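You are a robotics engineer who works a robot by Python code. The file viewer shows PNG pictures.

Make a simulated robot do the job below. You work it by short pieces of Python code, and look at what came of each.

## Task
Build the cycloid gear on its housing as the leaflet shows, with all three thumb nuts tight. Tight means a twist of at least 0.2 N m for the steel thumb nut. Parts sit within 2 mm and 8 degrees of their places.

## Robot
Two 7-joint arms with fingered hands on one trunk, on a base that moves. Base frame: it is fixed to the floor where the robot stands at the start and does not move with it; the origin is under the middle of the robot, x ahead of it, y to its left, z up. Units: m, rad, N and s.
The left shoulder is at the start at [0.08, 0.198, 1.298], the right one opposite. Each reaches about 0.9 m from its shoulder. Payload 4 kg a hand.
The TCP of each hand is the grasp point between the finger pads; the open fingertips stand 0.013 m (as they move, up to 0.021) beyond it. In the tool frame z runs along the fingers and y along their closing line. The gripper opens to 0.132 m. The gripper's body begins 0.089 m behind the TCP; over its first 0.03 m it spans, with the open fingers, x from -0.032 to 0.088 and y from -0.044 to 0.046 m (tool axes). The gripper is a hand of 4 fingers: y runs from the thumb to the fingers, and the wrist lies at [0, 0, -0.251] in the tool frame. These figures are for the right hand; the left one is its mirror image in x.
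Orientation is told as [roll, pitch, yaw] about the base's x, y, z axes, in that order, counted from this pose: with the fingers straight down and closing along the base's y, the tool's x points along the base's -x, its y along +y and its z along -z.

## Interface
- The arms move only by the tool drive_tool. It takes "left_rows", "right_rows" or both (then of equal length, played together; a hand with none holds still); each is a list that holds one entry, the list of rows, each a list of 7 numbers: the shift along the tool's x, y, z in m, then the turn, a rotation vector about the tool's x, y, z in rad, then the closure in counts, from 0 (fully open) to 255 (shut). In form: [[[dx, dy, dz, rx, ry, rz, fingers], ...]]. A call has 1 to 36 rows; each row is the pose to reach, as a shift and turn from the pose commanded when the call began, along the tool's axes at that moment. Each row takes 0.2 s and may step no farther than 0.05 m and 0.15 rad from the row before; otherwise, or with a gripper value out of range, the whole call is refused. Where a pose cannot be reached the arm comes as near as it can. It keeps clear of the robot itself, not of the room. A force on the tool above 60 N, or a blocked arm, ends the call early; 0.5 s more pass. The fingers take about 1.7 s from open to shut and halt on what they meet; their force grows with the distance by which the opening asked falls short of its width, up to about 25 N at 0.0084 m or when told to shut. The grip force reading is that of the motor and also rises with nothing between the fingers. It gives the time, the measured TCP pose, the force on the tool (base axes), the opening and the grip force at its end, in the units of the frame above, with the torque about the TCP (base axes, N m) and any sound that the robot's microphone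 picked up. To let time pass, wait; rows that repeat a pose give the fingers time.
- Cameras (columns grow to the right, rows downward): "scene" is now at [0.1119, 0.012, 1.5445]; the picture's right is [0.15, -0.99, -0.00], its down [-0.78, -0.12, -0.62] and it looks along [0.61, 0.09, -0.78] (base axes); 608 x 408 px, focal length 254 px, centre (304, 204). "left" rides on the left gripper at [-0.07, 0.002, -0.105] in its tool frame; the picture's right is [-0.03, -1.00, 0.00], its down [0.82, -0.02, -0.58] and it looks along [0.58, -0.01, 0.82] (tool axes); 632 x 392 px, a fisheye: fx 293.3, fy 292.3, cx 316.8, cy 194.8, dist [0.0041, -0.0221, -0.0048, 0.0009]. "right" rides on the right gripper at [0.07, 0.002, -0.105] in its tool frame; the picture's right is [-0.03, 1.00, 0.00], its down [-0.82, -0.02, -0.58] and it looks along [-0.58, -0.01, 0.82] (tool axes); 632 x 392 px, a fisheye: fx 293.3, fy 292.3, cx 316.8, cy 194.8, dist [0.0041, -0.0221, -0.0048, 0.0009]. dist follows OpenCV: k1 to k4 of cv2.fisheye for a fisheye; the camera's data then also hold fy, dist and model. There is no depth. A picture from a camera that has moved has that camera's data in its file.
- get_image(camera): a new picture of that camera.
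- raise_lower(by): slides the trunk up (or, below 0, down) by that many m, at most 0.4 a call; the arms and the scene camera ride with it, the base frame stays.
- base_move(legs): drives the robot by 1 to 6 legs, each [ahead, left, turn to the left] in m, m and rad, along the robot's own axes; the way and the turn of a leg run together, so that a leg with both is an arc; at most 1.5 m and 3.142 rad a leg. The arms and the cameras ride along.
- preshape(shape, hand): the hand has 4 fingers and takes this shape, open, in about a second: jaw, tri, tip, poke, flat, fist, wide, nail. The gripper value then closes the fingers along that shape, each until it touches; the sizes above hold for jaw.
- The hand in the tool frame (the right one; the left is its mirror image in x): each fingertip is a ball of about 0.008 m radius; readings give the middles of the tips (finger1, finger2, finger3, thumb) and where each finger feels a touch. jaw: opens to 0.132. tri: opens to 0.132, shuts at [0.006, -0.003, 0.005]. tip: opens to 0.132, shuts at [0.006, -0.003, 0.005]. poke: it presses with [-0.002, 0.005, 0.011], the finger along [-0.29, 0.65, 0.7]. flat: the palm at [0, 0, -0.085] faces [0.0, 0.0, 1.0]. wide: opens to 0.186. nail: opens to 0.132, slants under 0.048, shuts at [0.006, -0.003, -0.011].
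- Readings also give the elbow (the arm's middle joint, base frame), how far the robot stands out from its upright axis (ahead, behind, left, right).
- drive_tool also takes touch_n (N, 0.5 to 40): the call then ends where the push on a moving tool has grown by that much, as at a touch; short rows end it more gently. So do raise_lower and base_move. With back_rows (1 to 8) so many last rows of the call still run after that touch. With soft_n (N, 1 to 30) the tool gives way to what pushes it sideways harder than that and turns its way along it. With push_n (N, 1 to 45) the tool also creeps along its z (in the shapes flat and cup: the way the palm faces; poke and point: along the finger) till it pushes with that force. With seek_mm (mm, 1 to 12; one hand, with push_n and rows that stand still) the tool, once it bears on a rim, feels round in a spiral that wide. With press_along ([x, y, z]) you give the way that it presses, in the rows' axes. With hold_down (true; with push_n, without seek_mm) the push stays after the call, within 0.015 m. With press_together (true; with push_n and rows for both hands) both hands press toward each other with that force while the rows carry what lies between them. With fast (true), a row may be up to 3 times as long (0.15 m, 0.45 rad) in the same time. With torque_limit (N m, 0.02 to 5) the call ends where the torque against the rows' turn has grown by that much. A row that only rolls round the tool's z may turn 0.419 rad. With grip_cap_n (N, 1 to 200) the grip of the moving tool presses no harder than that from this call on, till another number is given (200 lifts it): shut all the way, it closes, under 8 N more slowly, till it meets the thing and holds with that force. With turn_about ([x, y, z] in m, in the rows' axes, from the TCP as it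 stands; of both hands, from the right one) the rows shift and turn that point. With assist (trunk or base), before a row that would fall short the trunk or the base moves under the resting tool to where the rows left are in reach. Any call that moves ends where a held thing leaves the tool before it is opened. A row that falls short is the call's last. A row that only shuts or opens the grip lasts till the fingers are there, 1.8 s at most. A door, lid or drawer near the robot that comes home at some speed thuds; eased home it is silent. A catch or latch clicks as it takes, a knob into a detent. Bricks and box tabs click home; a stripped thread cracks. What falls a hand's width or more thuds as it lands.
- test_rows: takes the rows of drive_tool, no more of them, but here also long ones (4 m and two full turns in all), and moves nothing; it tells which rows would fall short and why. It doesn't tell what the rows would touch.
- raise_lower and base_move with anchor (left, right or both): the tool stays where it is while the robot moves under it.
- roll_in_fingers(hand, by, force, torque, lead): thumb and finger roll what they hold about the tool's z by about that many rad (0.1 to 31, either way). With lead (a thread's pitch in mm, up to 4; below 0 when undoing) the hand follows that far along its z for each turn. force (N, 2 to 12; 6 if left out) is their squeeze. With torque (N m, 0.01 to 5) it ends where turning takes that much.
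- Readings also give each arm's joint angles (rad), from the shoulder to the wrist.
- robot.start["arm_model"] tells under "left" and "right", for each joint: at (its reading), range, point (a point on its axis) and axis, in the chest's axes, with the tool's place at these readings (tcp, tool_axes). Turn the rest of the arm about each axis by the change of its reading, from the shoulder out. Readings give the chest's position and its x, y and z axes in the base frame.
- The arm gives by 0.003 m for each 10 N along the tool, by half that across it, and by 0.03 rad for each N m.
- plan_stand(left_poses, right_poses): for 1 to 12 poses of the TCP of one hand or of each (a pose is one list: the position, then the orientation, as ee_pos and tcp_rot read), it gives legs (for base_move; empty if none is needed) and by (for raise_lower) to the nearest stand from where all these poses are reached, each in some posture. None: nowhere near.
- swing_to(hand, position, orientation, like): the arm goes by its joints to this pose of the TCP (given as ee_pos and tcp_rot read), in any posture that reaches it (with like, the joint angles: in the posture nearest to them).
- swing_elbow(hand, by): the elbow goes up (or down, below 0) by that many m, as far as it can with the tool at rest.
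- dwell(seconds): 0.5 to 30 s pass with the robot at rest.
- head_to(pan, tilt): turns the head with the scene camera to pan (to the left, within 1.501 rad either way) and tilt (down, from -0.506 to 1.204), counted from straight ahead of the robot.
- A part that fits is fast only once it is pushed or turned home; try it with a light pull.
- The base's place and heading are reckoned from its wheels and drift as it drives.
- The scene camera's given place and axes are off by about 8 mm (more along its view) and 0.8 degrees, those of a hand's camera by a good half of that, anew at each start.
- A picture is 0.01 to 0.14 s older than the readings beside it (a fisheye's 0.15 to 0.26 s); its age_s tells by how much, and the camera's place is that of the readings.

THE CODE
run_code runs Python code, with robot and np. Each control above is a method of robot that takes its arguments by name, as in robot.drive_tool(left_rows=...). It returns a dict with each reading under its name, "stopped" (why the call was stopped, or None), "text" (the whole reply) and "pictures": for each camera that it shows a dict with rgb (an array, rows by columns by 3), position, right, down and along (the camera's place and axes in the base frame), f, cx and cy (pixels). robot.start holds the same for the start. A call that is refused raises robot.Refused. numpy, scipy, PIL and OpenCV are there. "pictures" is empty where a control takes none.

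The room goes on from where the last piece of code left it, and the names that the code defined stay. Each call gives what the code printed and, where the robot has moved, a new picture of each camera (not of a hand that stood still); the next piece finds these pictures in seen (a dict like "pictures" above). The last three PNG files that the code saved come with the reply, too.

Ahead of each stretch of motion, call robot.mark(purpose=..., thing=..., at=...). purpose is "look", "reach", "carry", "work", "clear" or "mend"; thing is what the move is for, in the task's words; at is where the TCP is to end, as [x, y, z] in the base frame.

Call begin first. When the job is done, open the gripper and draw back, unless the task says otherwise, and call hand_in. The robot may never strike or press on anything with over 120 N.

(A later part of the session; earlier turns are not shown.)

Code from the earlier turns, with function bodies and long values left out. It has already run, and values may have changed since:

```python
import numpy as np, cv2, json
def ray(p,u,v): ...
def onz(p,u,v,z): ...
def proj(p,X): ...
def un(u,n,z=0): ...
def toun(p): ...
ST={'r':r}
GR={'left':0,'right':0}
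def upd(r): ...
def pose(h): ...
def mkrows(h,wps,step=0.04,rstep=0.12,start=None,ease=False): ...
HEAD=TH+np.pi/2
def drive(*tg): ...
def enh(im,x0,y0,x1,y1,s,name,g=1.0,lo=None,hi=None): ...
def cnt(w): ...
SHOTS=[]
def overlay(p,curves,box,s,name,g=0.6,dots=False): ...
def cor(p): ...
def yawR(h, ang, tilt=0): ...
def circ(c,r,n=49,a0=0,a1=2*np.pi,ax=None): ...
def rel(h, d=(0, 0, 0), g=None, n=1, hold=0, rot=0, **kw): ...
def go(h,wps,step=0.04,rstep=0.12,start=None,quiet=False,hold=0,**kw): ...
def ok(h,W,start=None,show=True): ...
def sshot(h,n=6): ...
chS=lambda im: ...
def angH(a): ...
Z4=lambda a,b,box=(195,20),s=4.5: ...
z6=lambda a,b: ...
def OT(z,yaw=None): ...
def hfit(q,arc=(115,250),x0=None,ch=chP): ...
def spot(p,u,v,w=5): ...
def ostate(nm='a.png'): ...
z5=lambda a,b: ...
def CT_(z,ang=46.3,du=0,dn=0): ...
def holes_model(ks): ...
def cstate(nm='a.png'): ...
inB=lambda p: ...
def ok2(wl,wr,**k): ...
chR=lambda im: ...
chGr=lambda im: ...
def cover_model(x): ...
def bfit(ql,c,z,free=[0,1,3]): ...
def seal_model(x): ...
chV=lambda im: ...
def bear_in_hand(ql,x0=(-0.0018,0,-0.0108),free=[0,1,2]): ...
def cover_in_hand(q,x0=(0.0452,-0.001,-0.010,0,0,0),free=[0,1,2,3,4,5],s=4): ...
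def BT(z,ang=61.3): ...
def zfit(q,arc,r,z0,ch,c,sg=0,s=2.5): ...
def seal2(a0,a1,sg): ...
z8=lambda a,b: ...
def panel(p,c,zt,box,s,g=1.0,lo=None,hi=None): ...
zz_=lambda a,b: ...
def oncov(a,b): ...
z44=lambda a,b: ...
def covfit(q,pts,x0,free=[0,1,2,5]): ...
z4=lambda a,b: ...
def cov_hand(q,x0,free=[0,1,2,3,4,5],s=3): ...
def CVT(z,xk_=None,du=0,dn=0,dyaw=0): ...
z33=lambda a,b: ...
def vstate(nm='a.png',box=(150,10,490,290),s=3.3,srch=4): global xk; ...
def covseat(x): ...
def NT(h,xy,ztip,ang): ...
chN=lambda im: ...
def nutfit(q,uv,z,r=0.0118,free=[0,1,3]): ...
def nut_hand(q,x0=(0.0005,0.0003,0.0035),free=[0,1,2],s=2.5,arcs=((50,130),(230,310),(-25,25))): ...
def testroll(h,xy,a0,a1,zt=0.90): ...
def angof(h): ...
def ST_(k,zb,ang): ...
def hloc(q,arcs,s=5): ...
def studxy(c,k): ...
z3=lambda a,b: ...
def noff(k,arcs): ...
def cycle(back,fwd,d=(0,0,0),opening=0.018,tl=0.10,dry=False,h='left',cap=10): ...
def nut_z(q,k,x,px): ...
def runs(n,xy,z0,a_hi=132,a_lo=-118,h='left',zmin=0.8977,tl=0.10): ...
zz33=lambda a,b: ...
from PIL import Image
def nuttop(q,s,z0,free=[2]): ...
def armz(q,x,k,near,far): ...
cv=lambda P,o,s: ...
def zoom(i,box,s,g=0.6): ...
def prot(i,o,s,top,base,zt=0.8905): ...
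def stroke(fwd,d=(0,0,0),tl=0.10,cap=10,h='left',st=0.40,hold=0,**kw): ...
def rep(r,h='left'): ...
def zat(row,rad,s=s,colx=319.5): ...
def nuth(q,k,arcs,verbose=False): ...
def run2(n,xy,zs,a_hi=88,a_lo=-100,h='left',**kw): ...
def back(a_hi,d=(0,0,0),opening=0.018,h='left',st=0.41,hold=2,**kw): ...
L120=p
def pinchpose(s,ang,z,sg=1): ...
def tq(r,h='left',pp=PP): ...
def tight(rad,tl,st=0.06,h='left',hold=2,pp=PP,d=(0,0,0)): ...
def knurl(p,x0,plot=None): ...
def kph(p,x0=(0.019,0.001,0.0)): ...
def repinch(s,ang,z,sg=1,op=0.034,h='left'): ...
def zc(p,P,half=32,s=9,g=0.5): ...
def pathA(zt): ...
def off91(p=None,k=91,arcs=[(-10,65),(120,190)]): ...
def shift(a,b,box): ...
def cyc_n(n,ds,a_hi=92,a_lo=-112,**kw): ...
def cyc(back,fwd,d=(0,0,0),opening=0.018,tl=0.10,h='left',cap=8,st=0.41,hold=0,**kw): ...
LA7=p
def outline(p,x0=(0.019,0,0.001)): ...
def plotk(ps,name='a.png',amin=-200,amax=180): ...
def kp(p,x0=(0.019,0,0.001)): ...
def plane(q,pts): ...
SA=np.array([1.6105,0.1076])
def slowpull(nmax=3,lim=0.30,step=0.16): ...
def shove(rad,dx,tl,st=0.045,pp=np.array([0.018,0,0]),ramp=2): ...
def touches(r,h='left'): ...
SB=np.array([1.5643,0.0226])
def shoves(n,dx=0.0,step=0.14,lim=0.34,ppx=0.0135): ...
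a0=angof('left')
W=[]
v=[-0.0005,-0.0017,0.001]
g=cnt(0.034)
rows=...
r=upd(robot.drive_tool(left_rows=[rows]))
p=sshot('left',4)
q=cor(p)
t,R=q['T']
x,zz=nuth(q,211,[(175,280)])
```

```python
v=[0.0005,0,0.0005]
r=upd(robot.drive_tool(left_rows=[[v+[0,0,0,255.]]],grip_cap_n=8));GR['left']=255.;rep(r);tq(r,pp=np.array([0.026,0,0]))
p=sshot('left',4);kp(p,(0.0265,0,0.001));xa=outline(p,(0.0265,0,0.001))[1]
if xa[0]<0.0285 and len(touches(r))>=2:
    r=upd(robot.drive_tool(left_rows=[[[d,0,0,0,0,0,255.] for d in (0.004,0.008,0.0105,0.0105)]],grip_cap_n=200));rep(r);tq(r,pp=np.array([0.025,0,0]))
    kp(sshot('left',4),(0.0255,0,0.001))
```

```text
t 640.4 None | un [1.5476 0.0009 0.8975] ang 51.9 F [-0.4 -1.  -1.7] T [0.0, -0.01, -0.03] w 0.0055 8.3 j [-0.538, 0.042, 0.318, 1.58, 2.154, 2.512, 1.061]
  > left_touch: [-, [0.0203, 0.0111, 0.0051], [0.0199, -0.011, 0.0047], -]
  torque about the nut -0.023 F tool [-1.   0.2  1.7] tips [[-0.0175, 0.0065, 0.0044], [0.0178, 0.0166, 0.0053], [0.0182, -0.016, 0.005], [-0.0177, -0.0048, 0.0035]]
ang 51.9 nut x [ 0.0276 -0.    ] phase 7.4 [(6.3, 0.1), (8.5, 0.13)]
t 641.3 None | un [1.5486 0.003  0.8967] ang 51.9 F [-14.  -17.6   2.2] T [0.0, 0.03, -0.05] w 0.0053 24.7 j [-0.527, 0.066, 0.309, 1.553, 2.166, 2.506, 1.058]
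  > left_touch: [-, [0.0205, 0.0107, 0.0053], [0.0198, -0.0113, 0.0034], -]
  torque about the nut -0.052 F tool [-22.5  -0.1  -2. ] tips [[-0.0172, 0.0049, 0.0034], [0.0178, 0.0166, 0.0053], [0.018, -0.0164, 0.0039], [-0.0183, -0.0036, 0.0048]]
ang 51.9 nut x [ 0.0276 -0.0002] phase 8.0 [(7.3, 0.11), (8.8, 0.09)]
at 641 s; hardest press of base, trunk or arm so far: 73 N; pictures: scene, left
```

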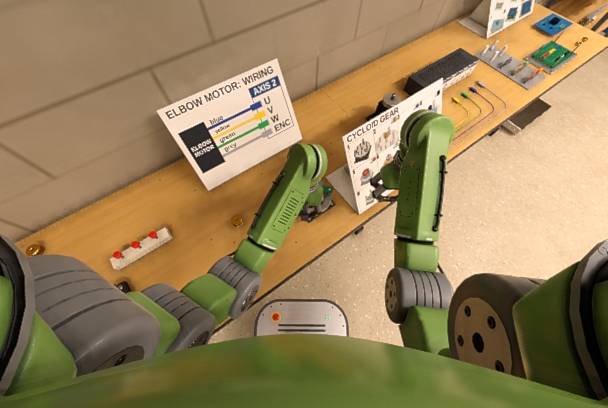

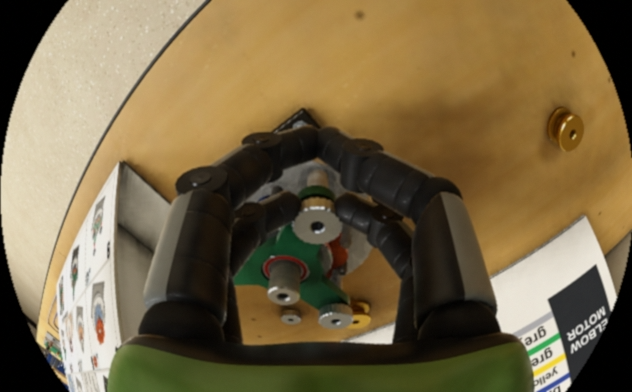

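```python
robot.mark(purpose='work',thing='first thumb nut (final pull)',at=[float(a) for a in pinchpose(SB,30,0.8975)[0]])
def st2(step,dx,lim,ppx):
    r=ST['r'];r,p=shove(step,dx,max(0.06,lim-r['left_ft_torque'][2]),st=0.035,pp=np.array([ppx,0,0]))
    kp(p,(0.026,0,0.001));xa=outline(p,(0.026,0,0.001))[1];T=tq(r,pp=np.array([xa[0]-0.001,0,0]));return r,xa,T
r,xa,T=st2(0.15,0.0015,0.31,0.0145)
```

```text
t 642.6 None | un [1.5469 0.0044 0.8954] ang 44.1 F [-18.3 -17.5   3.8] T [-0.05, 0.03, 0.22] w 0.0053 25.1 j [-0.522, 0.061, 0.328, 1.534, 2.162, 2.51, 0.911]
  > left_touch: [-, [0.0202, 0.0111, 0.0042], [0.0199, -0.0125, 0.0038], -]
ang 44.0 nut x [ 0.0275 -0.0004] phase 5.5 [(5.3, 0.09), (5.6, 0.08)]
  torque about the nut 0.216 F tool [-25.4  -0.1  -3.5] tips [[-0.0172, 0.0049, 0.0034], [0.0178, 0.0166, 0.0053], [0.018, -0.0164, 0.0039], [-0.0183, -0.0036, 0.0048]]
at 643 s; hardest press of base, trunk or arm so far: 73 N; pictures: scene, left
```

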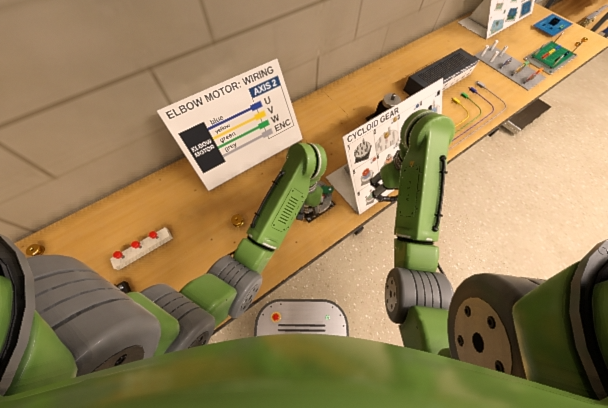

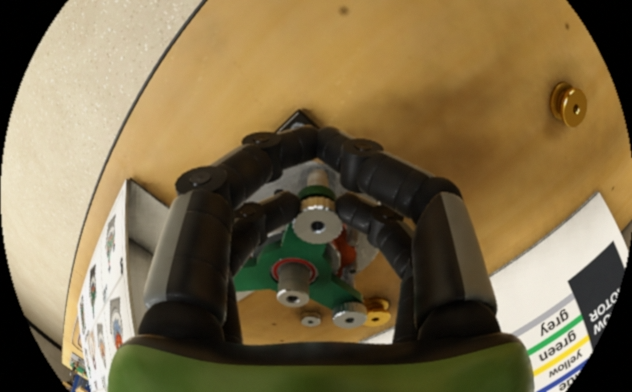

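```python
for i in range(2):
    r,xa,T=st2(0.14,0.0,0.36,0.0145)
    if r['stopped'] or xa[0]<0.023 or xa[0]>0.030 or T>0.30: break
```

```text
t 643.7 None | un [1.5446 0.0077 0.895 ] ang 36.1 F [-20.8 -16.    4.8] T [0.0, 0.07, 0.26] w 0.0055 25.0 j [-0.515, 0.049, 0.346, 1.527, 2.168, 2.501, 0.773]
  > left_touch: [-, [0.0201, 0.0119, 0.005], [0.0206, -0.0126, 0.0044], -]
ang 36.1 nut x [ 0.0273 -0.0002] phase 1.9 [(0.8, 0.1), (2.9, 0.08)]
  torque about the nut 0.278 F tool [-26.3   0.7  -4.6] tips [[-0.0172, 0.0049, 0.0034], [0.0178, 0.0166, 0.0053], [0.018, -0.0164, 0.0039], [-0.0183, -0.0036, 0.0048]]
t 645.1 None | un [1.5426 0.0111 0.8964] ang 28.0 F [-22.3 -11.6   2.9] T [-0.02, 0.06, 0.16] w 0.0055 24.8 j [-0.508, 0.04, 0.368, 1.51, 2.166, 2.499, 0.625]
  > left_touch: [-, [0.0195, 0.0116, 0.0048], [0.0208, -0.0117, 0.0049], -]
ang 28.0 nut x [ 0.0271 -0.0002] phase 9.6 [(9.2, 0.13), (10.1, 0.09)]
  torque about the nut 0.155 F tool [-25.2  -0.2  -2.7] tips [[-0.0172, 0.0049, 0.0034], [0.0178, 0.0166, 0.0053], [0.0182, -0.0158, 0.0047], [-0.0183, -0.0036, 0.0048]]
at 645 s; hardest press of base, trunk or arm so far: 73 N; pictures: scene, left
```

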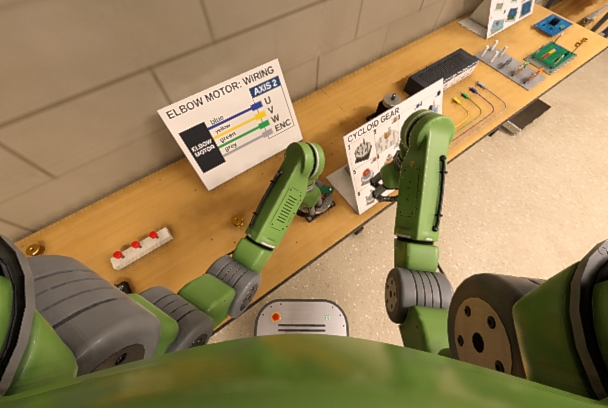

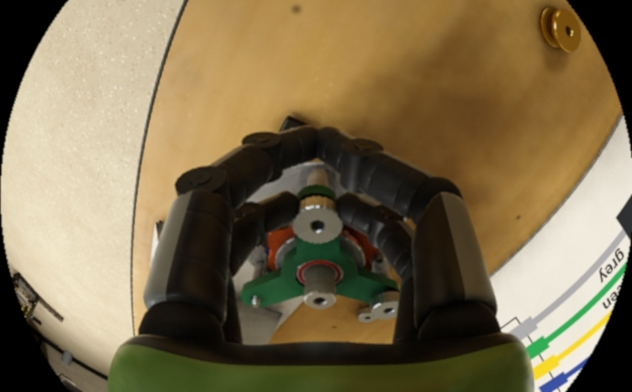

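```python
r,xa,T=st2(0.14,0.0,0.29,0.0145)
```

```text
t 646.3 None | un [1.5435 0.0154 0.8964] ang 19.7 F [-17.7  -9.2   1. ] T [-0.03, 0.1, 0.05] w 0.0056 25.2 j [-0.501, 0.03, 0.384, 1.503, 2.18, 2.48, 0.487]
  > left_touch: [-, [0.0195, 0.0126, 0.0052], [0.0199, -0.0123, 0.0047], -]
ang 19.7 nut x [0.0235 0.0002] phase 8.5 [(7.7, 0.12), (9.2, 0.11)]
  torque about the nut 0.112 F tool [-19.7   2.7  -1. ] tips [[-0.0172, 0.0049, 0.0034], [0.0171, 0.0171, 0.0046], [0.0182, -0.0158, 0.0047], [-0.0183, -0.0036, 0.0048]]
at 646 s; hardest press of base, trunk or arm so far: 73 N; pictures: scene, left
```

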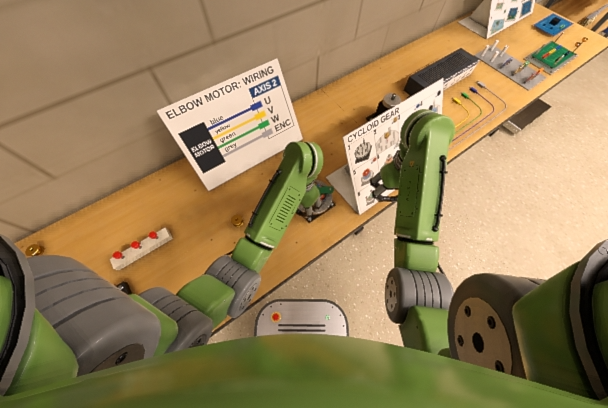

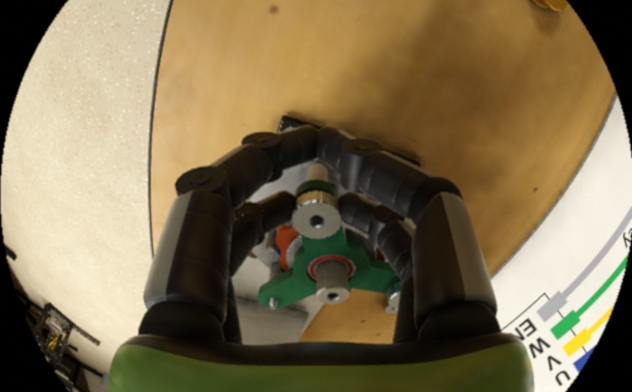

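```python
g=cnt(0.036);Rc=yawR('left',19.7);Pc=un(*SB,0.8975)-Rc@np.array([0.0145,0,0])
PP=np.array([0.0268,0,0]);PA,RA=pinchpose(SA,-66,0.8975)
robot.mark(purpose='reach',thing='second thumb nut (final pull)',at=[float(a) for a in PA])
P0=Pc-Rc@np.array([0.008,0,0])
W=[(P0,Rc,255.,0.008),(P0+un(0,0,1e-5),Rc,g),(P0+un(0,0.002,0.017),yawR('left',16),g,0.018),(un(1.552,0.035,0.932),yawR('left',5),g),(un(1.572,0.095,0.932),yawR('left',-30),g),(PA+un(-0.004,-0.004,0.026),yawR('left',-55),g),(PA+un(0,0,0.010),RA,g),(PA,RA,g,0.006)]
rows=mkrows('left',W,0.025,0.149,start=(Pc,Rc));rows+=[rows[-1]]*2
tx=robot.test_rows(left_rows=[rows])['text'].split('\n')[0];print(len(rows),tx)
if 'every row' in tx:
    r=upd(robot.drive_tool(left_rows=[rows]));GR['left']=g;rep(r)
    p=sshot('left',4);q=cor(p);t,R=q['T'];x,zz=nuth(q,91,[(60,160)]);print('nut in tool',R.T@(un(*studxy(x,91),0.8968)-t));kp(p,(0.027,0,0.001))
```

```text
19 every row is in reach
t 651.2 None | un [1.6011 0.1339 0.8957] ang -66.4 F [ 0.4  0.2 -0.7] T [-0.04, 0.05, -0.02] w 0.0365 0.0 j [-0.349, 0.363, 0.408, 0.972, 2.391, 2.157, -0.953]
housing [1.6112 0.0513] px [314.4 226.8] nut top 0.8961 miss mm 0.7 tcp [1.6008 0.1331 0.8962] stud [1.6099 0.1073]
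nut in tool [ 0.0272  0.0019 -0.0007]
ang -66.4 nut x [0.0284 0.001 ] phase 8.7 [(7.7, 0.05), (9.6, 0.1)]
at 651 s; hardest press of base, trunk or arm so far: 73 N; pictures: scene, left
```

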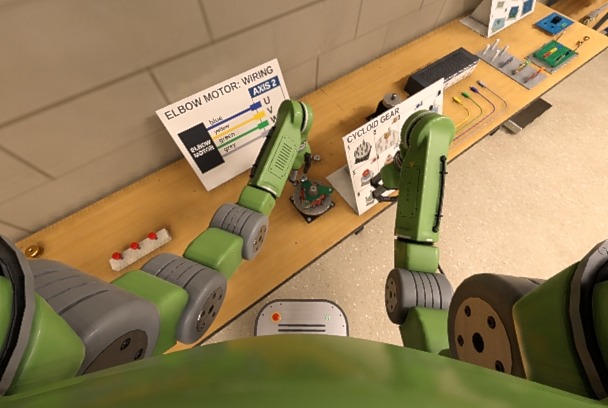

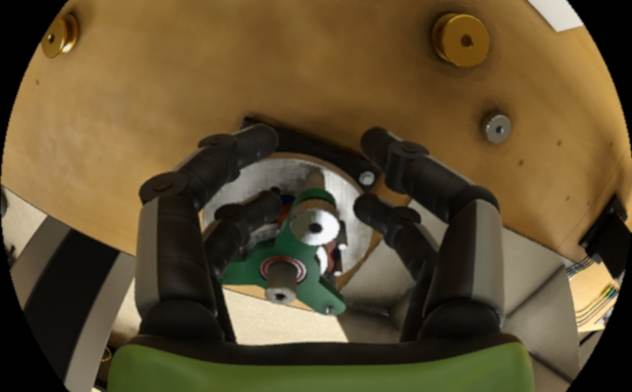

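```python
robot.mark(purpose='work',thing='second thumb nut (final pull)',at=[float(a) for a in pinchpose(SA,-95,0.8975)[0]])
def wedge(v,pre=0.0105):
    r=upd(robot.drive_tool(left_rows=[[v+[0,0,0,255.]]],grip_cap_n=8));GR['left']=255.;rep(r);tq(r,pp=np.array([0.026,0,0]))
    p=sshot('left',4);kp(p,(0.027,0,0.001));xa=outline(p,(0.027,0,0.001))[1];tp=np.array(r['left_fingertips'])
    if 0.024<xa[0]<0.0295 and tp[1,1]-tp[2,1]>0.028:
        r=upd(robot.drive_tool(left_rows=[[[d*pre,0,0,0,0,0,255.] for d in (0.38,0.76,1,1)]],grip_cap_n=200));rep(r);tq(r,pp=np.array([0.026,0,0]))
        kp(sshot('left',4),(0.027,0,0.001));return True
    return False
print(wedge([0.0,0.0012,-0.001]))
```

```text
t 651.9 None | un [1.5997 0.1333 0.8981] ang -66.4 F [-0.2  0.2 -0.2] T [0.02, 0.0, -0.02] w 0.0229 0.0 j [-0.347, 0.353, 0.417, 0.981, 2.382, 2.169, -0.96]
  torque about the nut -0.017 F tool [-0.3  0.1  0.2] tips [[-0.0176, 0.018, 0.0059], [0.0185, 0.0191, 0.0048], [0.018, -0.019, 0.005], [-0.0183, -0.0198, 0.0045]]
ang -66.4 nut x [ 0.0272 -0.0001] phase 9.2 [(10.0, 0.05), (8.3, 0.07)]
t 653.7 None | un [1.5987 0.1337 0.8963] ang -66.2 F [-9.3 18.8 -1.1] T [0.18, 0.02, -0.04] w 0.0059 24.6 j [-0.36, 0.344, 0.422, 0.99, 2.368, 2.169, -0.949]
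  > left_touch: [-, [0.0218, 0.0099, 0.0038], [0.0211, -0.0107, 0.0027], -]
  torque about the nut -0.016 F tool [-21.    0.9   1.3] tips [[-0.0177, 0.0033, 0.0041], [0.0176, 0.0143, 0.0041], [0.0185, -0.0149, 0.0042], [-0.0185, -0.0061, 0.0042]]
ang -66.2 nut x [ 0.0294 -0.0004] phase 9.6 [(11.2, 0.06), (8.1, 0.1)]
True
at 656 s; hardest press of base, trunk or arm so far: 73 N; pictures: scene, right, left
```

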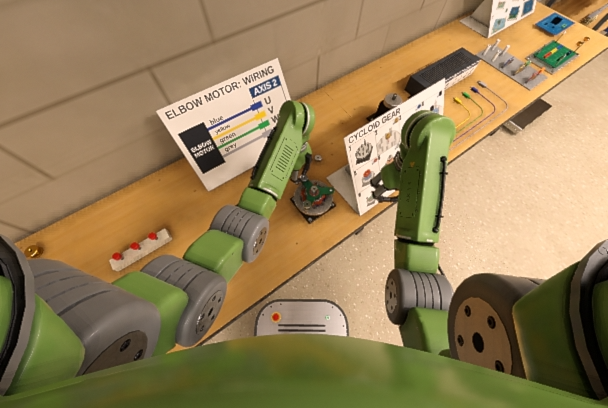

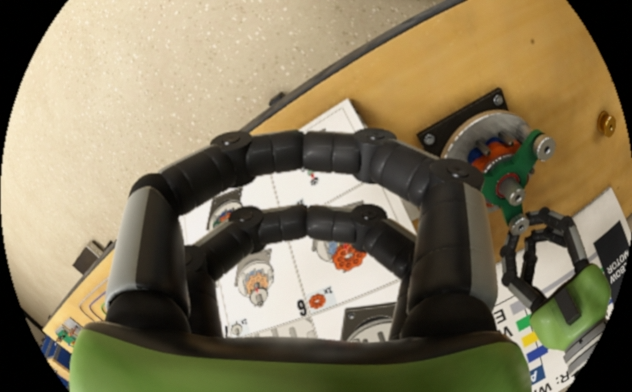

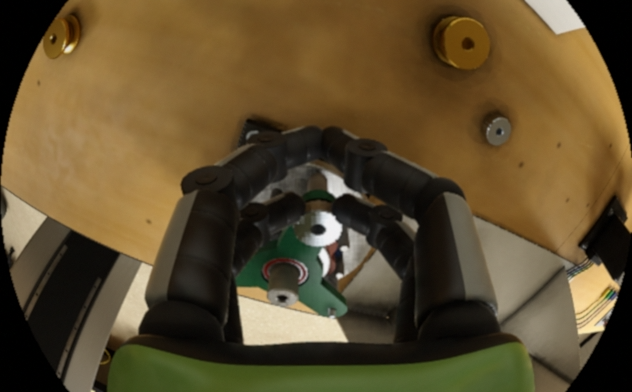

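```python
def st2(step,dx,lim,ppx,x0=0.028):
    r=ST['r'];r,p=shove(step,dx,max(0.06,lim-r['left_ft_torque'][2]),st=0.035,pp=np.array([ppx,0,0]),ramp=1)
    kp(p,(x0,0,0.001));xa=outline(p,(x0,0,0.001))[1];T=tq(r,pp=np.array([xa[0]-0.001,0,0]));return r,xa,T
r,xa,T=st2(0.15,0.004,0.33,0.0117)
tp=np.array(r['left_fingertips']);print(tp[1,1]-tp[2,1])
```

```text
t 659.0 None | un [1.6028 0.1348 0.897 ] ang -74.4 F [-9.2 27.6 -3.1] T [0.14, 0.0, 0.23] w 0.0059 25.3 j [-0.363, 0.344, 0.435, 0.976, 2.372, 2.159, -1.079]
  > left_touch: [-, [0.0201, 0.0098, 0.0036], [0.0209, -0.0122, 0.0046], -]
ang -74.4 nut x [ 0.029  -0.0006] phase 6.4 [(7.1, 0.12), (5.6, 0.07)]
  torque about the nut 0.271 F tool [-29.    1.5   3.6] tips [[-0.0177, 0.0033, 0.0041], [0.0176, 0.0128, 0.003], [0.0185, -0.0149, 0.0042], [-0.0185, -0.0061, 0.0042]]
0.027700000000000002
at 659 s; hardest press of base, trunk or arm so far: 73 N; pictures: scene, left
```

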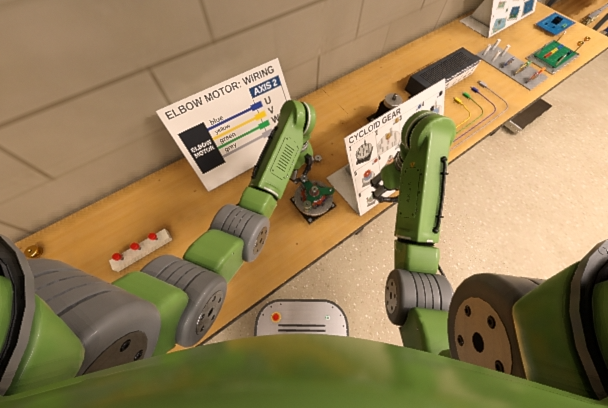

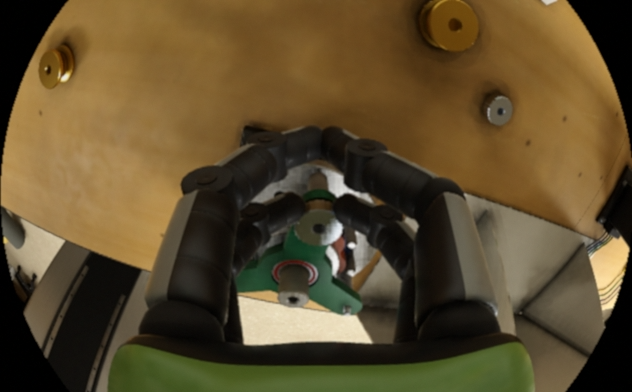

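```python
for i in range(2):
    r,xa,T=st2(0.14,0.0,0.33,0.0117)
    if r['stopped'] or xa[0]<0.024 or xa[0]>0.0315 or T>0.29: break
```

```text
t 660.1 None | un [1.6045 0.1348 0.8979] ang -82.2 F [-3.  29.7 -3.7] T [0.22, -0.03, 0.31] w 0.0058 24.7 j [-0.367, 0.351, 0.443, 0.955, 2.377, 2.147, -1.208]
  > left_touch: [-, [0.0215, 0.0089, 0.0038], [0.0207, -0.0121, 0.0043], -]
ang -82.2 nut x [ 0.0293 -0.0013] phase 0.4 [(0.4, 0.12), (0.3, 0.08)]
  torque about the nut 0.281 F tool [-29.8  -1.    4.3] tips [[-0.0177, 0.0033, 0.0041], [0.0176, 0.0128, 0.003], [0.0185, -0.0149, 0.0042], [-0.0185, -0.0061, 0.0042]]
t 661.2 None | un [1.6093 0.1377 0.8963] ang -90.3 F [ 0.3 34.2 -4.7] T [0.23, -0.09, 0.22] w 0.0056 25.8 j [-0.368, 0.353, 0.454, 0.939, 2.381, 2.136, -1.339]
  > left_touch: [-, [0.0209, 0.0075, 0.0027], [0.0216, -0.0106, 0.004], -]
ang -90.2 nut x [ 0.0305 -0.0018] phase 1.5 [(0.4, 0.07), (2.6, 0.02)]
  torque about the nut 0.216 F tool [-34.   -0.1   5.6] tips [[-0.0177, 0.0033, 0.0041], [0.018, 0.0112, 0.0028], [0.0178, -0.0139, 0.004], [-0.0185, -0.0061, 0.0042]]
at 661 s; hardest press of base, trunk or arm so far: 73 N; pictures: scene, left
```

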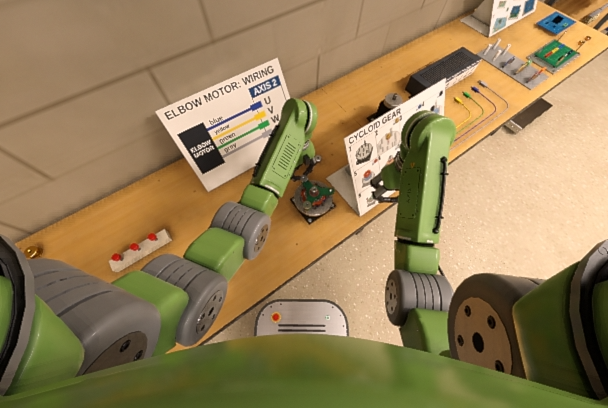

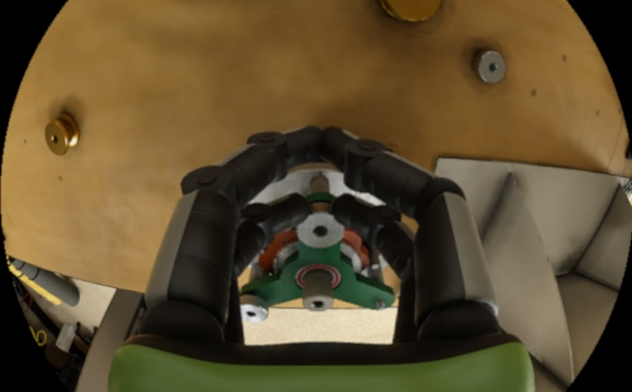

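```python
def tool_pts(p,pts,xp):
    q=cor(p);t,R=q['T'];out=[]
    for a in pts:
        o,d=ray(q,*a);o=R.T@(o-t);d=R.T@d;out.append((o+d*(xp-o[0])/d[0]).round(4))
    return np.array(out)
def sil(p):
    g=p['rgb'].mean(2);return g
for nm,p in (('open18',L120),('shut',LA7)):
    Image.fromarray(enh(p['rgb'],110,110,530,392,3,None,0.55,0,None)).save('a.png' if nm=='open18' else 'b.png')
pr=sshot('right',5);RB=pr;qr=cor(pr);t,R=pose('left')
box=[np.array([sx*0.035,sy*0.046,zz]) for zz in (-0.089,-0.138) for sx,sy in ((1,1),(1,-1),(-1,-1),(-1,1),(1,1))]
cur=[proj(qr,np.array([t+R@b for b in box[:5]])),proj(qr,np.array([t+R@b for b in box[5:]]))]+[proj(qr,t+R@np.array(a)) for a in ST['r']['left_fingertips']]
overlay(qr,cur,(470,190,632,392),5,'c.png',g=0.7)
```

```text
at 661 s; hardest press of base, trunk or arm so far: 73 N; pictures: a.png, b.png, c.png
```

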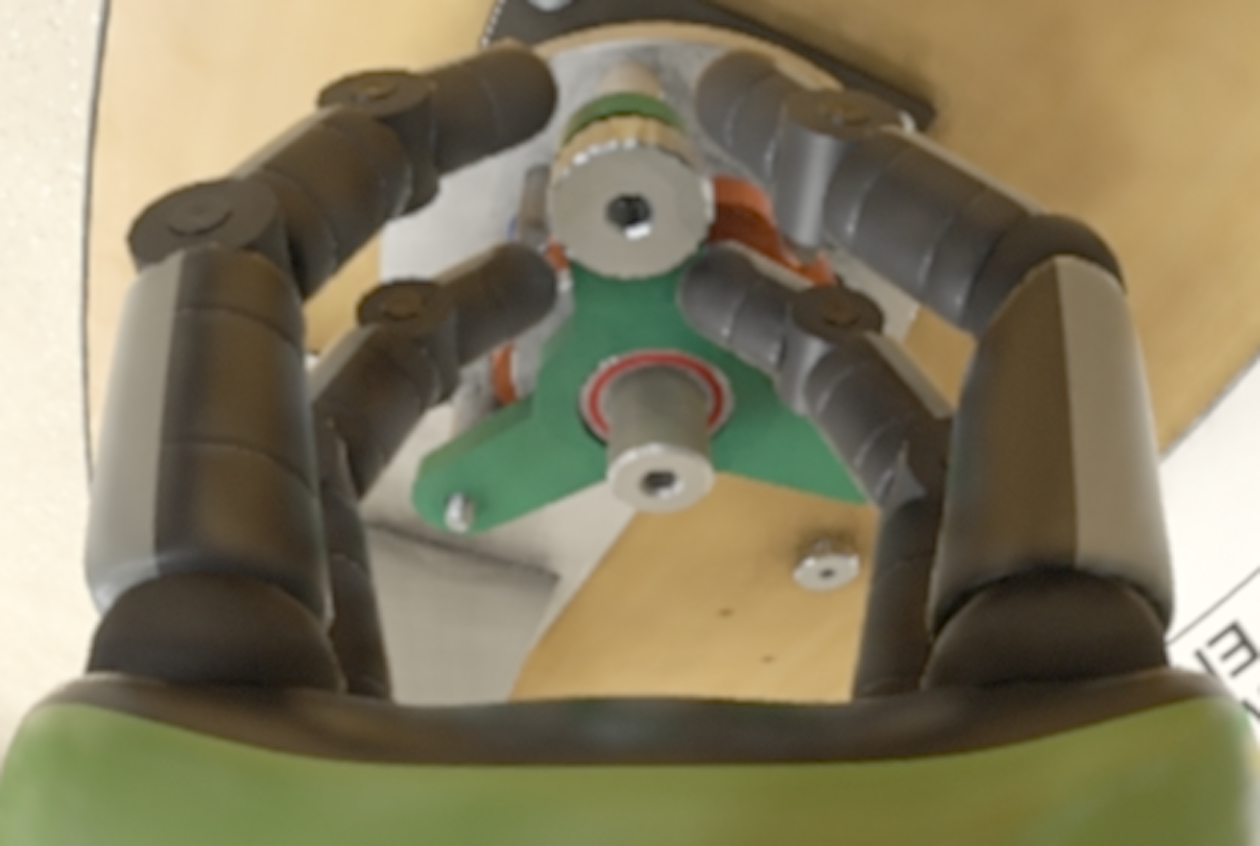

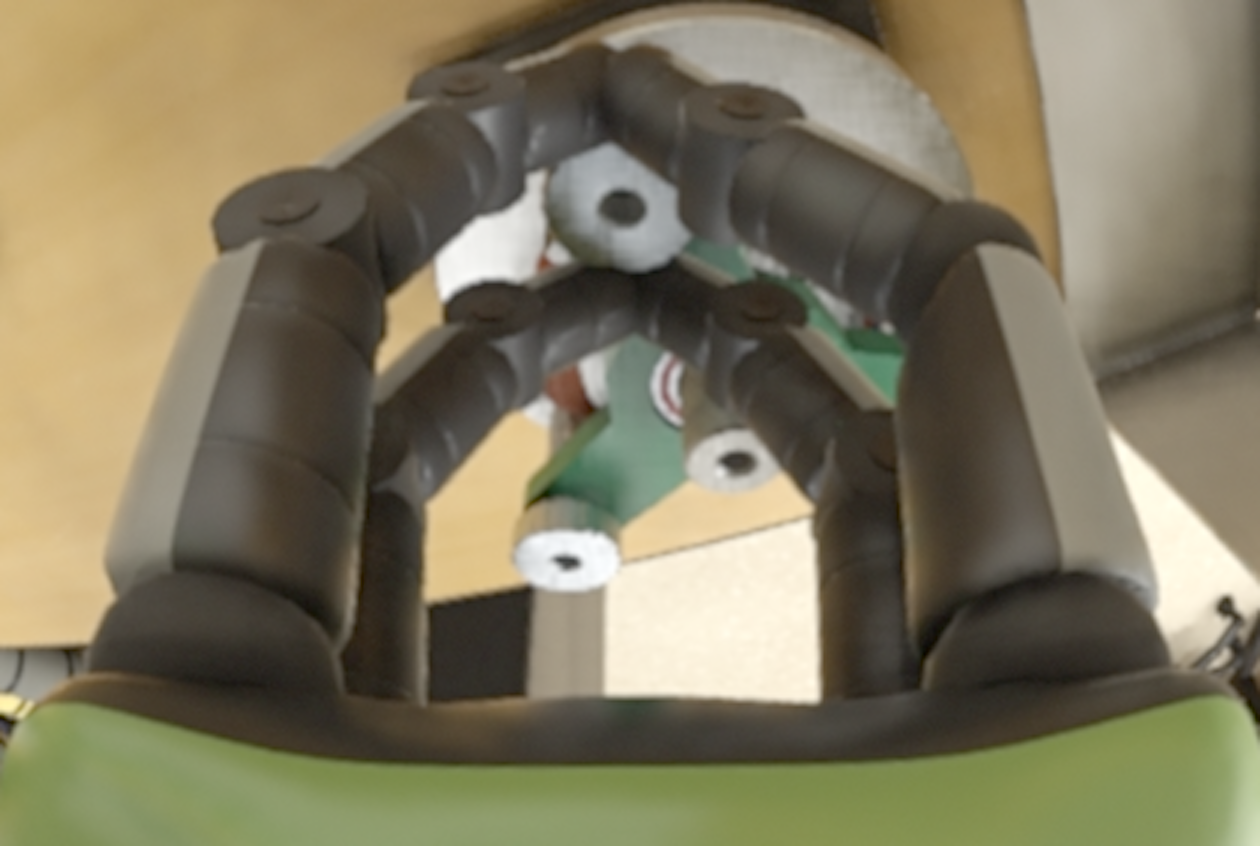

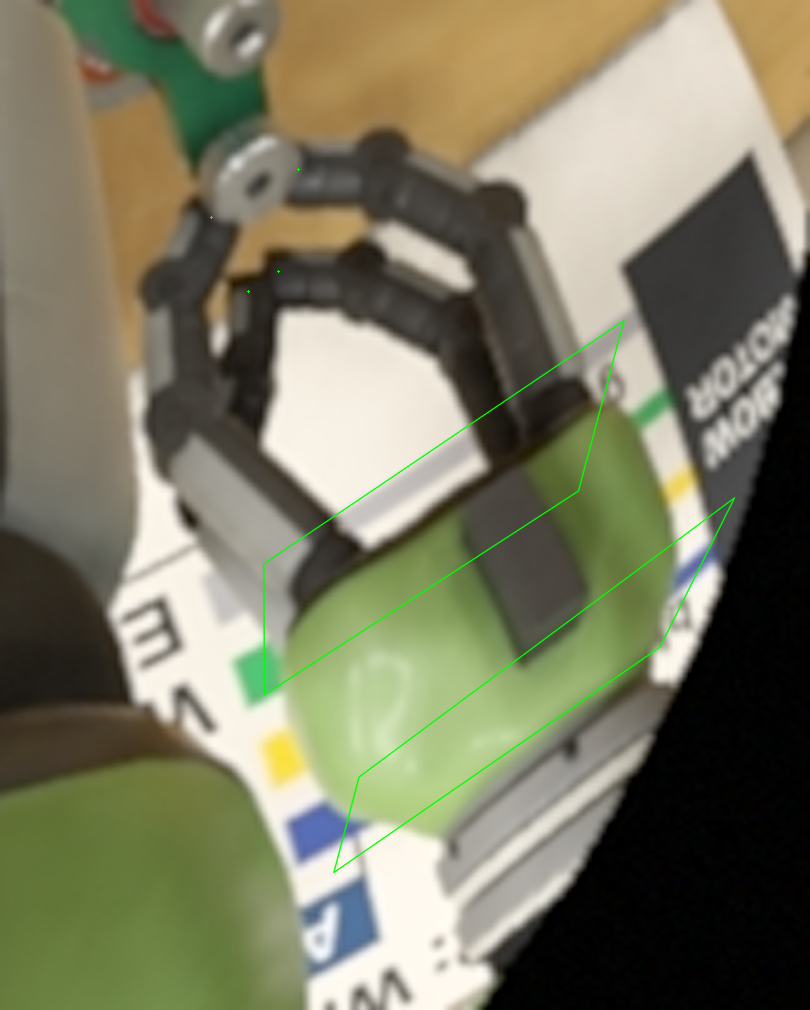

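```python
c3=lambda P:cv(P,(110,110),3)
print('open, outer face x=-0.028\n',tool_pts(L120,c3([(203,215),(130,240),(375,92),(90,660),(210,700)]),-0.028))
print('open, x=-0.020 (back of link)\n',tool_pts(L120,c3([(130,290),(100,440),(87,570),(1125,290),(1150,440),(1172,600)]),-0.020))
print('shut, outer face\n',tool_pts(LA7,c3([(292,208),(213,230),(90,660)]),-0.028))
print('shut, x=-0.020\n',tool_pts(LA7,c3([(200,280),(150,410),(105,560),(1055,285),(1105,420),(1155,590)]),-0.020))
print('palm corner on x=-0.03\n',tool_pts(L120,c3([(20,720),(0,790),(1230,690)]),-0.028))
# right-camera view of the left hand: outline on the plane through the hand's axis, facing the camera
qr=cor(RB);t,R=pose('left');C=np.array(qr['position']);nrm=C-t;nrm[2]=0;nrm/=np.linalg.norm(nrm);print('view dir in tool',(R.T@nrm).round(2))
for a in cv([(287,650),(300,740),(345,810),(625,405),(668,520),(675,580),(440,870),(470,950),(150,420),(525,200)],(470,190),5):
    o,d=ray(qr,*a);P=o+d*((t-o)@nrm)/(d@nrm);v=R.T@(P-t);print(np.round(a,0),v.round(4),round(np.hypot(*v[:2]),4))
```

```text
open, outer face x=-0.028
 [[-0.028   0.0439 -0.0433]
 [-0.028   0.0505 -0.0479]
 [-0.028   0.0322 -0.0148]
 [-0.028   0.0341 -0.0923]
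 [-0.028   0.0252 -0.0933]]
open, x=-0.020 (back of link)
 [[-0.02    0.0542 -0.0458]
 [-0.02    0.0476 -0.0673]
 [-0.02    0.0429 -0.081 ]
 [-0.02   -0.056  -0.0427]
 [-0.02   -0.0475 -0.0658]
 [-0.02   -0.0417 -0.0832]]
shut, outer face
 [[-0.028   0.0344 -0.0419]
 [-0.028   0.0417 -0.0459]
 [-0.028   0.0341 -0.0923]]
shut, x=-0.020
 [[-0.02    0.0463 -0.0437]
 [-0.02    0.0439 -0.0631]
 [-0.02    0.0416 -0.0798]
 [-0.02   -0.0466 -0.0419]
 [-0.02   -0.0435 -0.0628]
 [-0.02   -0.0404 -0.082 ]]
palm corner on x=-0.03
 [[-0.028   0.0376 -0.0977]
 [-0.028   0.0374 -0.1028]
 [-0.028  -0.0368 -0.0955]]
view dir in tool [ 0.96 -0.29 -0.02]
[527. 320.] [-0.0146 -0.0404 -0.0893] 0.043
[530. 338.] [-0.0166 -0.0453 -0.1097] 0.0482
[539. 352.] [-0.0161 -0.042  -0.1302] 0.0449
[595. 271.] [ 0.0119  0.0466 -0.096 ] 0.0481
[603. 294.] [ 0.0099  0.0423 -0.1245] 0.0435
[605. 306.] [ 0.0082  0.0379 -0.1367] 0.0388
[558. 364.] [-0.0125 -0.0283 -0.1555] 0.031
[564. 380.] [-0.0128 -0.0276 -0.1763] 0.0304
[500. 274.] [-0.0144 -0.0455 -0.0177] 0.0477
[575. 230.] [ 0.0157  0.0543 -0.0391] 0.0565
at 661 s; hardest press of base, trunk or arm so far: 73 N; pictures: none, as the robot has not moved
```

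```python
qq=cor(SHOTS[max(i for i,s in enumerate(SHOTS) if s['hand']=='left')]);NC=toun(onz(qq,490,67,0.810))[:2];print(NC)
b=ST['r']['robot x, y, heading'];B0=toun([b[0],b[1],0])[:2];print(B0,np.degrees(b[2]-HEAD))
DS=np.array([0.15,0.01]);g=cnt(0.036);g2=cnt(0.02)
Rc=yawR('left',-90.3);Pc=un(*SA,0.8975)-Rc@np.array([0.0117,0,0]);P0=Pc-Rc@np.array([0.015,0,0])
robot.mark(purpose='reach',thing='third thumb nut',at=[float(a) for a in un(*NC,0.815)])
W=[(P0,Rc,255.,0.008),(P0+un(0,0,1e-5),Rc,g),(P0+un(0,0.004,0.017),yawR('left',-85),g,0.018),(un(1.602,0.158,0.925),yawR('left',-50),g),(un(*(NC-DS),0.905),yawR('left',0),g2)]
rows=mkrows('left',W,0.025,0.149,start=(Pc,Rc))
tx=robot.test_rows(left_rows=[rows])['text'].split('\n')[0];print(len(rows),tx)
if 'every row' in tx:
    r=upd(robot.drive_tool(left_rows=[rows],grip_cap_n=200));GR['left']=g2;rep(r)
    if not r['stopped']:
        r=drive((B0[0]+DS[0],B0[1]+DS[1],b[2]-HEAD))
```

```text
[1.7393 0.1911]
[ 1.2965 -0.3393] -35.004053740014044
15 every row is in reach
t 665.2 None | un [1.5898 0.1841 0.9048] ang -0.6 F [ 0.1  0.2 -0.1] T [0.04, -0.01, -0.01] w 0.0205 0.0 j [-0.257, 0.508, 0.264, 0.969, 2.393, 2.155, 0.106]
base [ 1.4445 -0.3276  0.    ] -0.6029359893082802
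t 667.2 stopped None
  left pos [1.6663, -0.5391, 0.9051] un [1.7402 0.1974 0.9051] rot [0.0, 0.002, 2.704] F [-0.6, -0.4, 0.2] T [0.02, -0.01, -0.01] w 0.0201 gf 0.0
  right pos [1.6808, -0.8767, 0.9863] un [ 1.8928 -0.1041  0.9863] rot [0.005, 0.001, 0.588] F [0.1, -0.1, 0.3] T [0.02, 0.0, -0.01] w 0.0001 gf 10.2
  > hardest press of base, trunk or arm so far: 73 N
  > stops so far: 2, the hardest at 62 N
at 667 s; hardest press of base, trunk or arm so far: 73 N; pictures: scene, right, left
```

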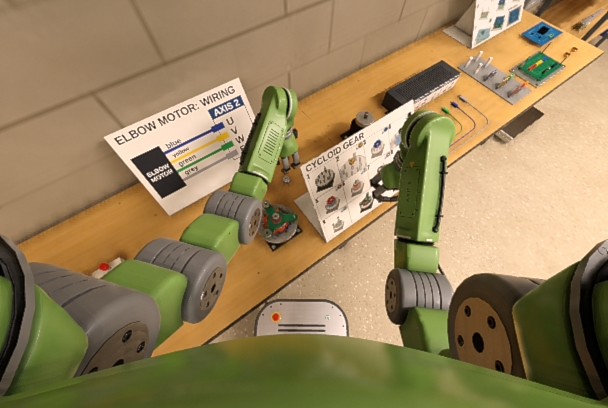

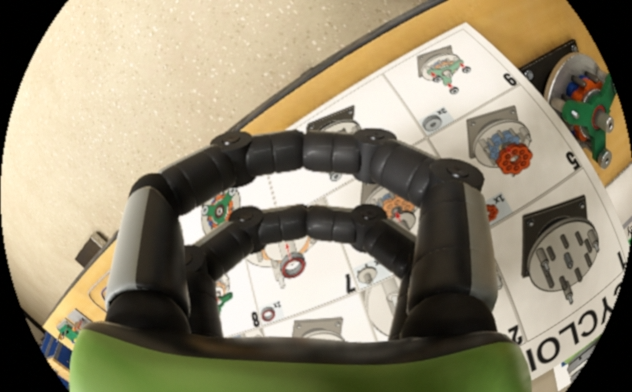

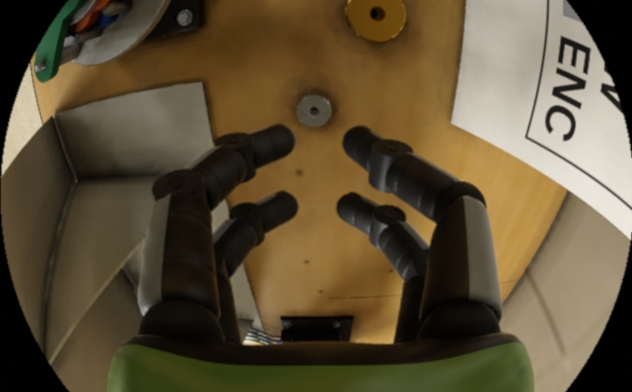

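```python
p=sshot('left',4);q=cor(p);LC1=p;x=nutfit(q,(314,111),0.810,r=0.0129,free=[0,1]);NC=x[:2].copy()
pr=sshot('right',5);RC1=pr
Image.fromarray(enh(pr['rgb'],385,20,510,145,8,None,0.9,0,None)[::-1,::-1].copy()).save('a.png')
W=[(un(*NC,0.86),yawR('left',0),None,0.025),(un(*NC,0.832),None,None,0.015)]
if ok('left',W+[(un(*NC,0.812),None,None)]):
    r=go('left',W,hold=2,quiet=True);rep(r)
    p=sshot('left',3);q=cor(p);c=proj(q,un(*NC,0.810))[0];x=nutfit(q,c,0.810,r=0.0129,free=[0,1]);NC=x[:2].copy()
    overlay(q,[proj(q,circ(un(*x[:3]),x[3]))],(250,105,390,230),6,'c.png',dots=True)
```

```text
n 60 / 60 med 0.13
nut [1.7377 0.194  0.81   0.0129] hole [1.7379 0.1943 0.81  ] tool [-0.0019  0.0026  0.0947]
5 every row is in reach
t 668.5 None | un [1.7379 0.1959 0.8316] ang -0.2 F [ 0.  -1.   0.1] T [0.03, 0.01, 0.01] w 0.0201 0.1 j [-0.257, 0.583, 0.094, 0.845, 2.564, 1.838, 0.279]
n 54 / 60 med 0.271
nut [1.7393 0.1955 0.81   0.0129] hole [1.7377 0.194  0.81  ] tool [0.0021 0.0002 0.0214]
at 669 s; hardest press of base, trunk or arm so far: 73 N; pictures: scene, left, a.png, c.png
```

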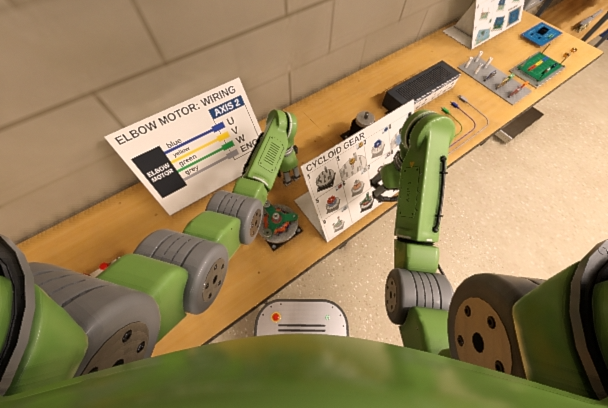

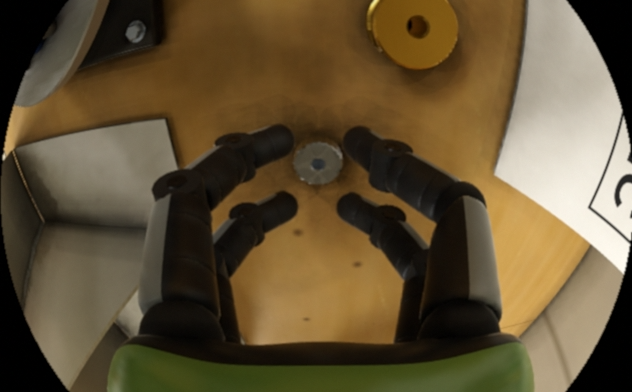

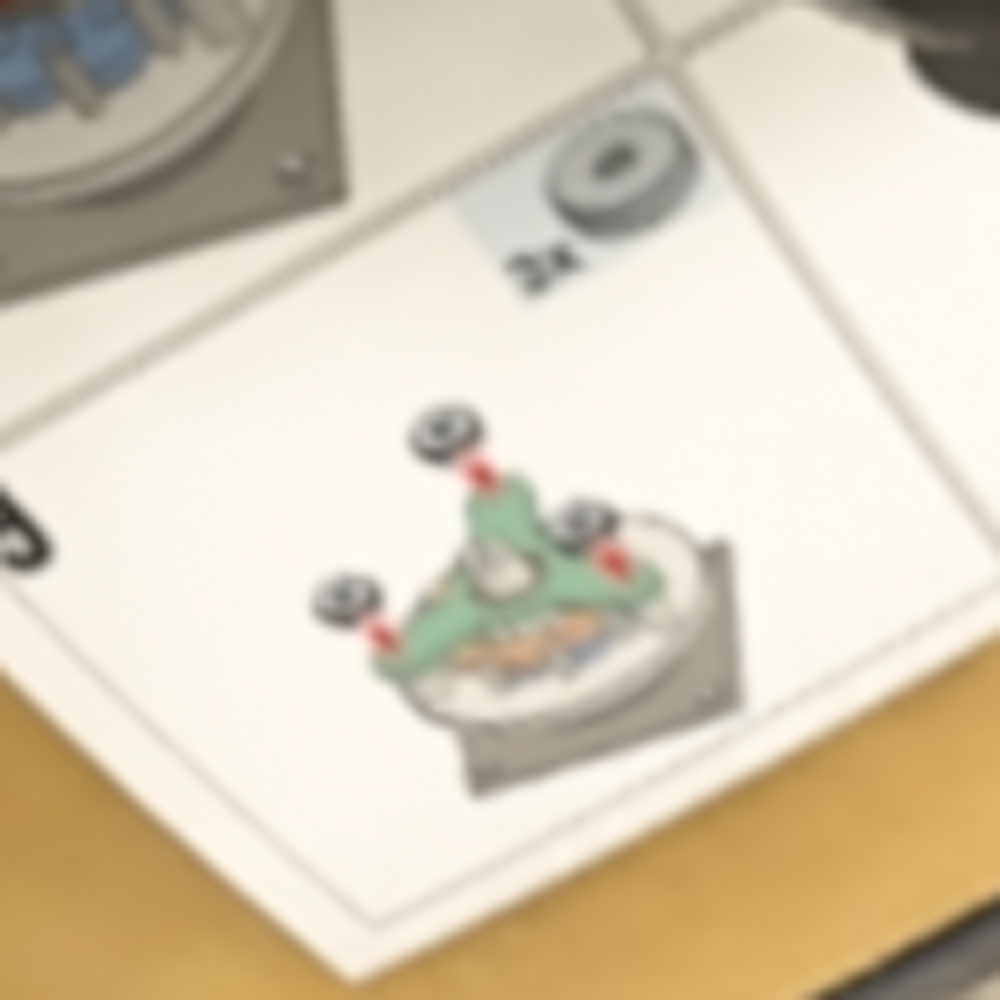

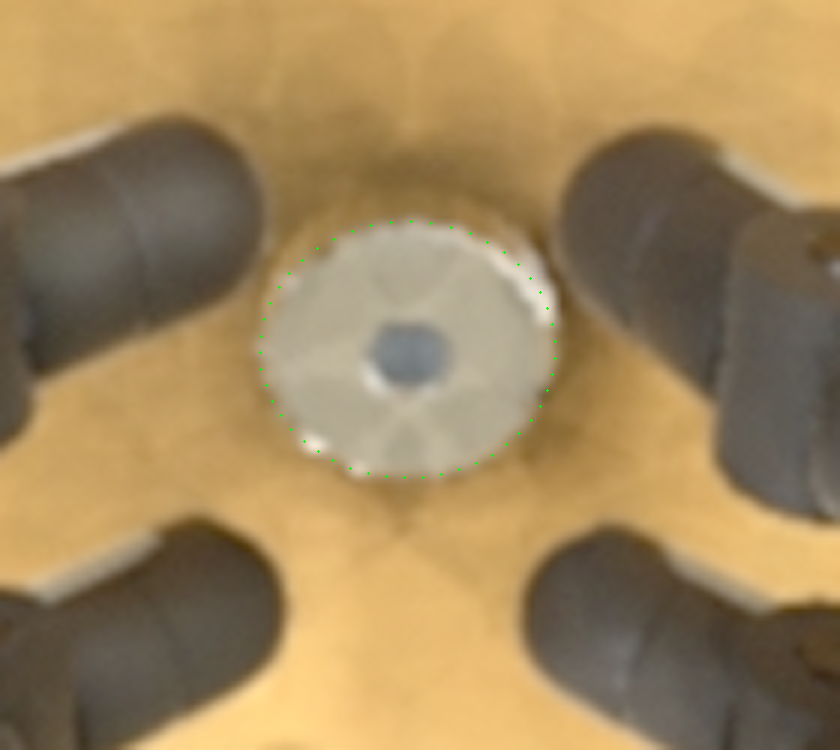

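```python
r=rel('left',(0.0016,-0.0002,-0.014),n=3,hold=2,touch_n=4)
p=sshot('left',3);q=cor(p);t,R=q['T'];c=proj(q,un(*NC,0.810))[0];x=nutfit(q,c,0.810,r=0.0129,free=[0,1]);v=R.T@(un(*x[:3])-t)
if np.hypot(*v[:2])<0.0022 and not r['stopped']:
    g=GR['left']
    r=upd(robot.drive_tool(left_rows=[[[0,0,0,0,0,0,g]]*3],push_n=4));rep(r)
    r=upd(robot.drive_tool(left_rows=[[[0,0,0,0,0,0,255.]]*6],push_n=4,grip_cap_n=10));GR['left']=255.;rep(r);print(r['left_fingertips'])
    p=sshot('left',3);q=cor(p);xa,m=nut_hand(q,(0.0003,0.0003,0.003),free=[0,1])
Image.fromarray(enh(p['rgb'],250,115,390,240,6,None,0.6,0,None)).save('c.png')
```

```text
t 669.7 stopped None
  left pos [1.6633, -0.5416, 0.8177] un [1.7385 0.1939 0.8177] rot [-0.001, 0.002, 2.713] F [0.1, -0.3, 0.4] T [0.0, -0.02, -0.01] w 0.0201 gf 0.0
  > left_mean force: [0.34, 0.19, -0.53]
  > right_mean force: [-0.3, 0.24, 0.24]
  > left joints allow a turn about the tool's z of: [3.316, -2.618]
  > hardest press of base, trunk or arm so far: 73 N
  > stops so far: 2, the hardest at 62 N
n 55 / 60 med 0.255
nut [1.7386 0.1947 0.81   0.0129] hole [1.7393 0.1955 0.81  ] tool [ 0.0005 -0.0008  0.0077]
t 670.5 None | un [1.7365 0.1943 0.815 ] ang -0.2 F [-0.3  0.9  2.3] T [0.0, 0.04, 0.0] w 0.0201 0.1 j [-0.26, 0.623, 0.045, 0.787, 2.606, 1.747, 0.325]
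  > left_touch: [[-0.019, 0.0173, 0.0146], -, -, -]
t 672.4 None | un [1.7387 0.1954 0.8143] ang -0.3 F [-0.1  2.1  3. ] T [0.07, 0.02, -0.01] w 0.0 10.1 j [-0.262, 0.628, 0.042, 0.782, 2.606, 1.74, 0.328]
[[-0.0176, 0.0069, 0.0047], [0.0177, 0.0058, 0.0048], [0.0176, -0.0044, 0.0038], [-0.0182, -0.0032, 0.0056]]
n 47 / 60 med 0.154
nut in hand [0.29 0.62 3.  ] centre px [316.97 179.61]
at 672 s; hardest press of base, trunk or arm so far: 73 N; pictures: scene, left, c.png
```

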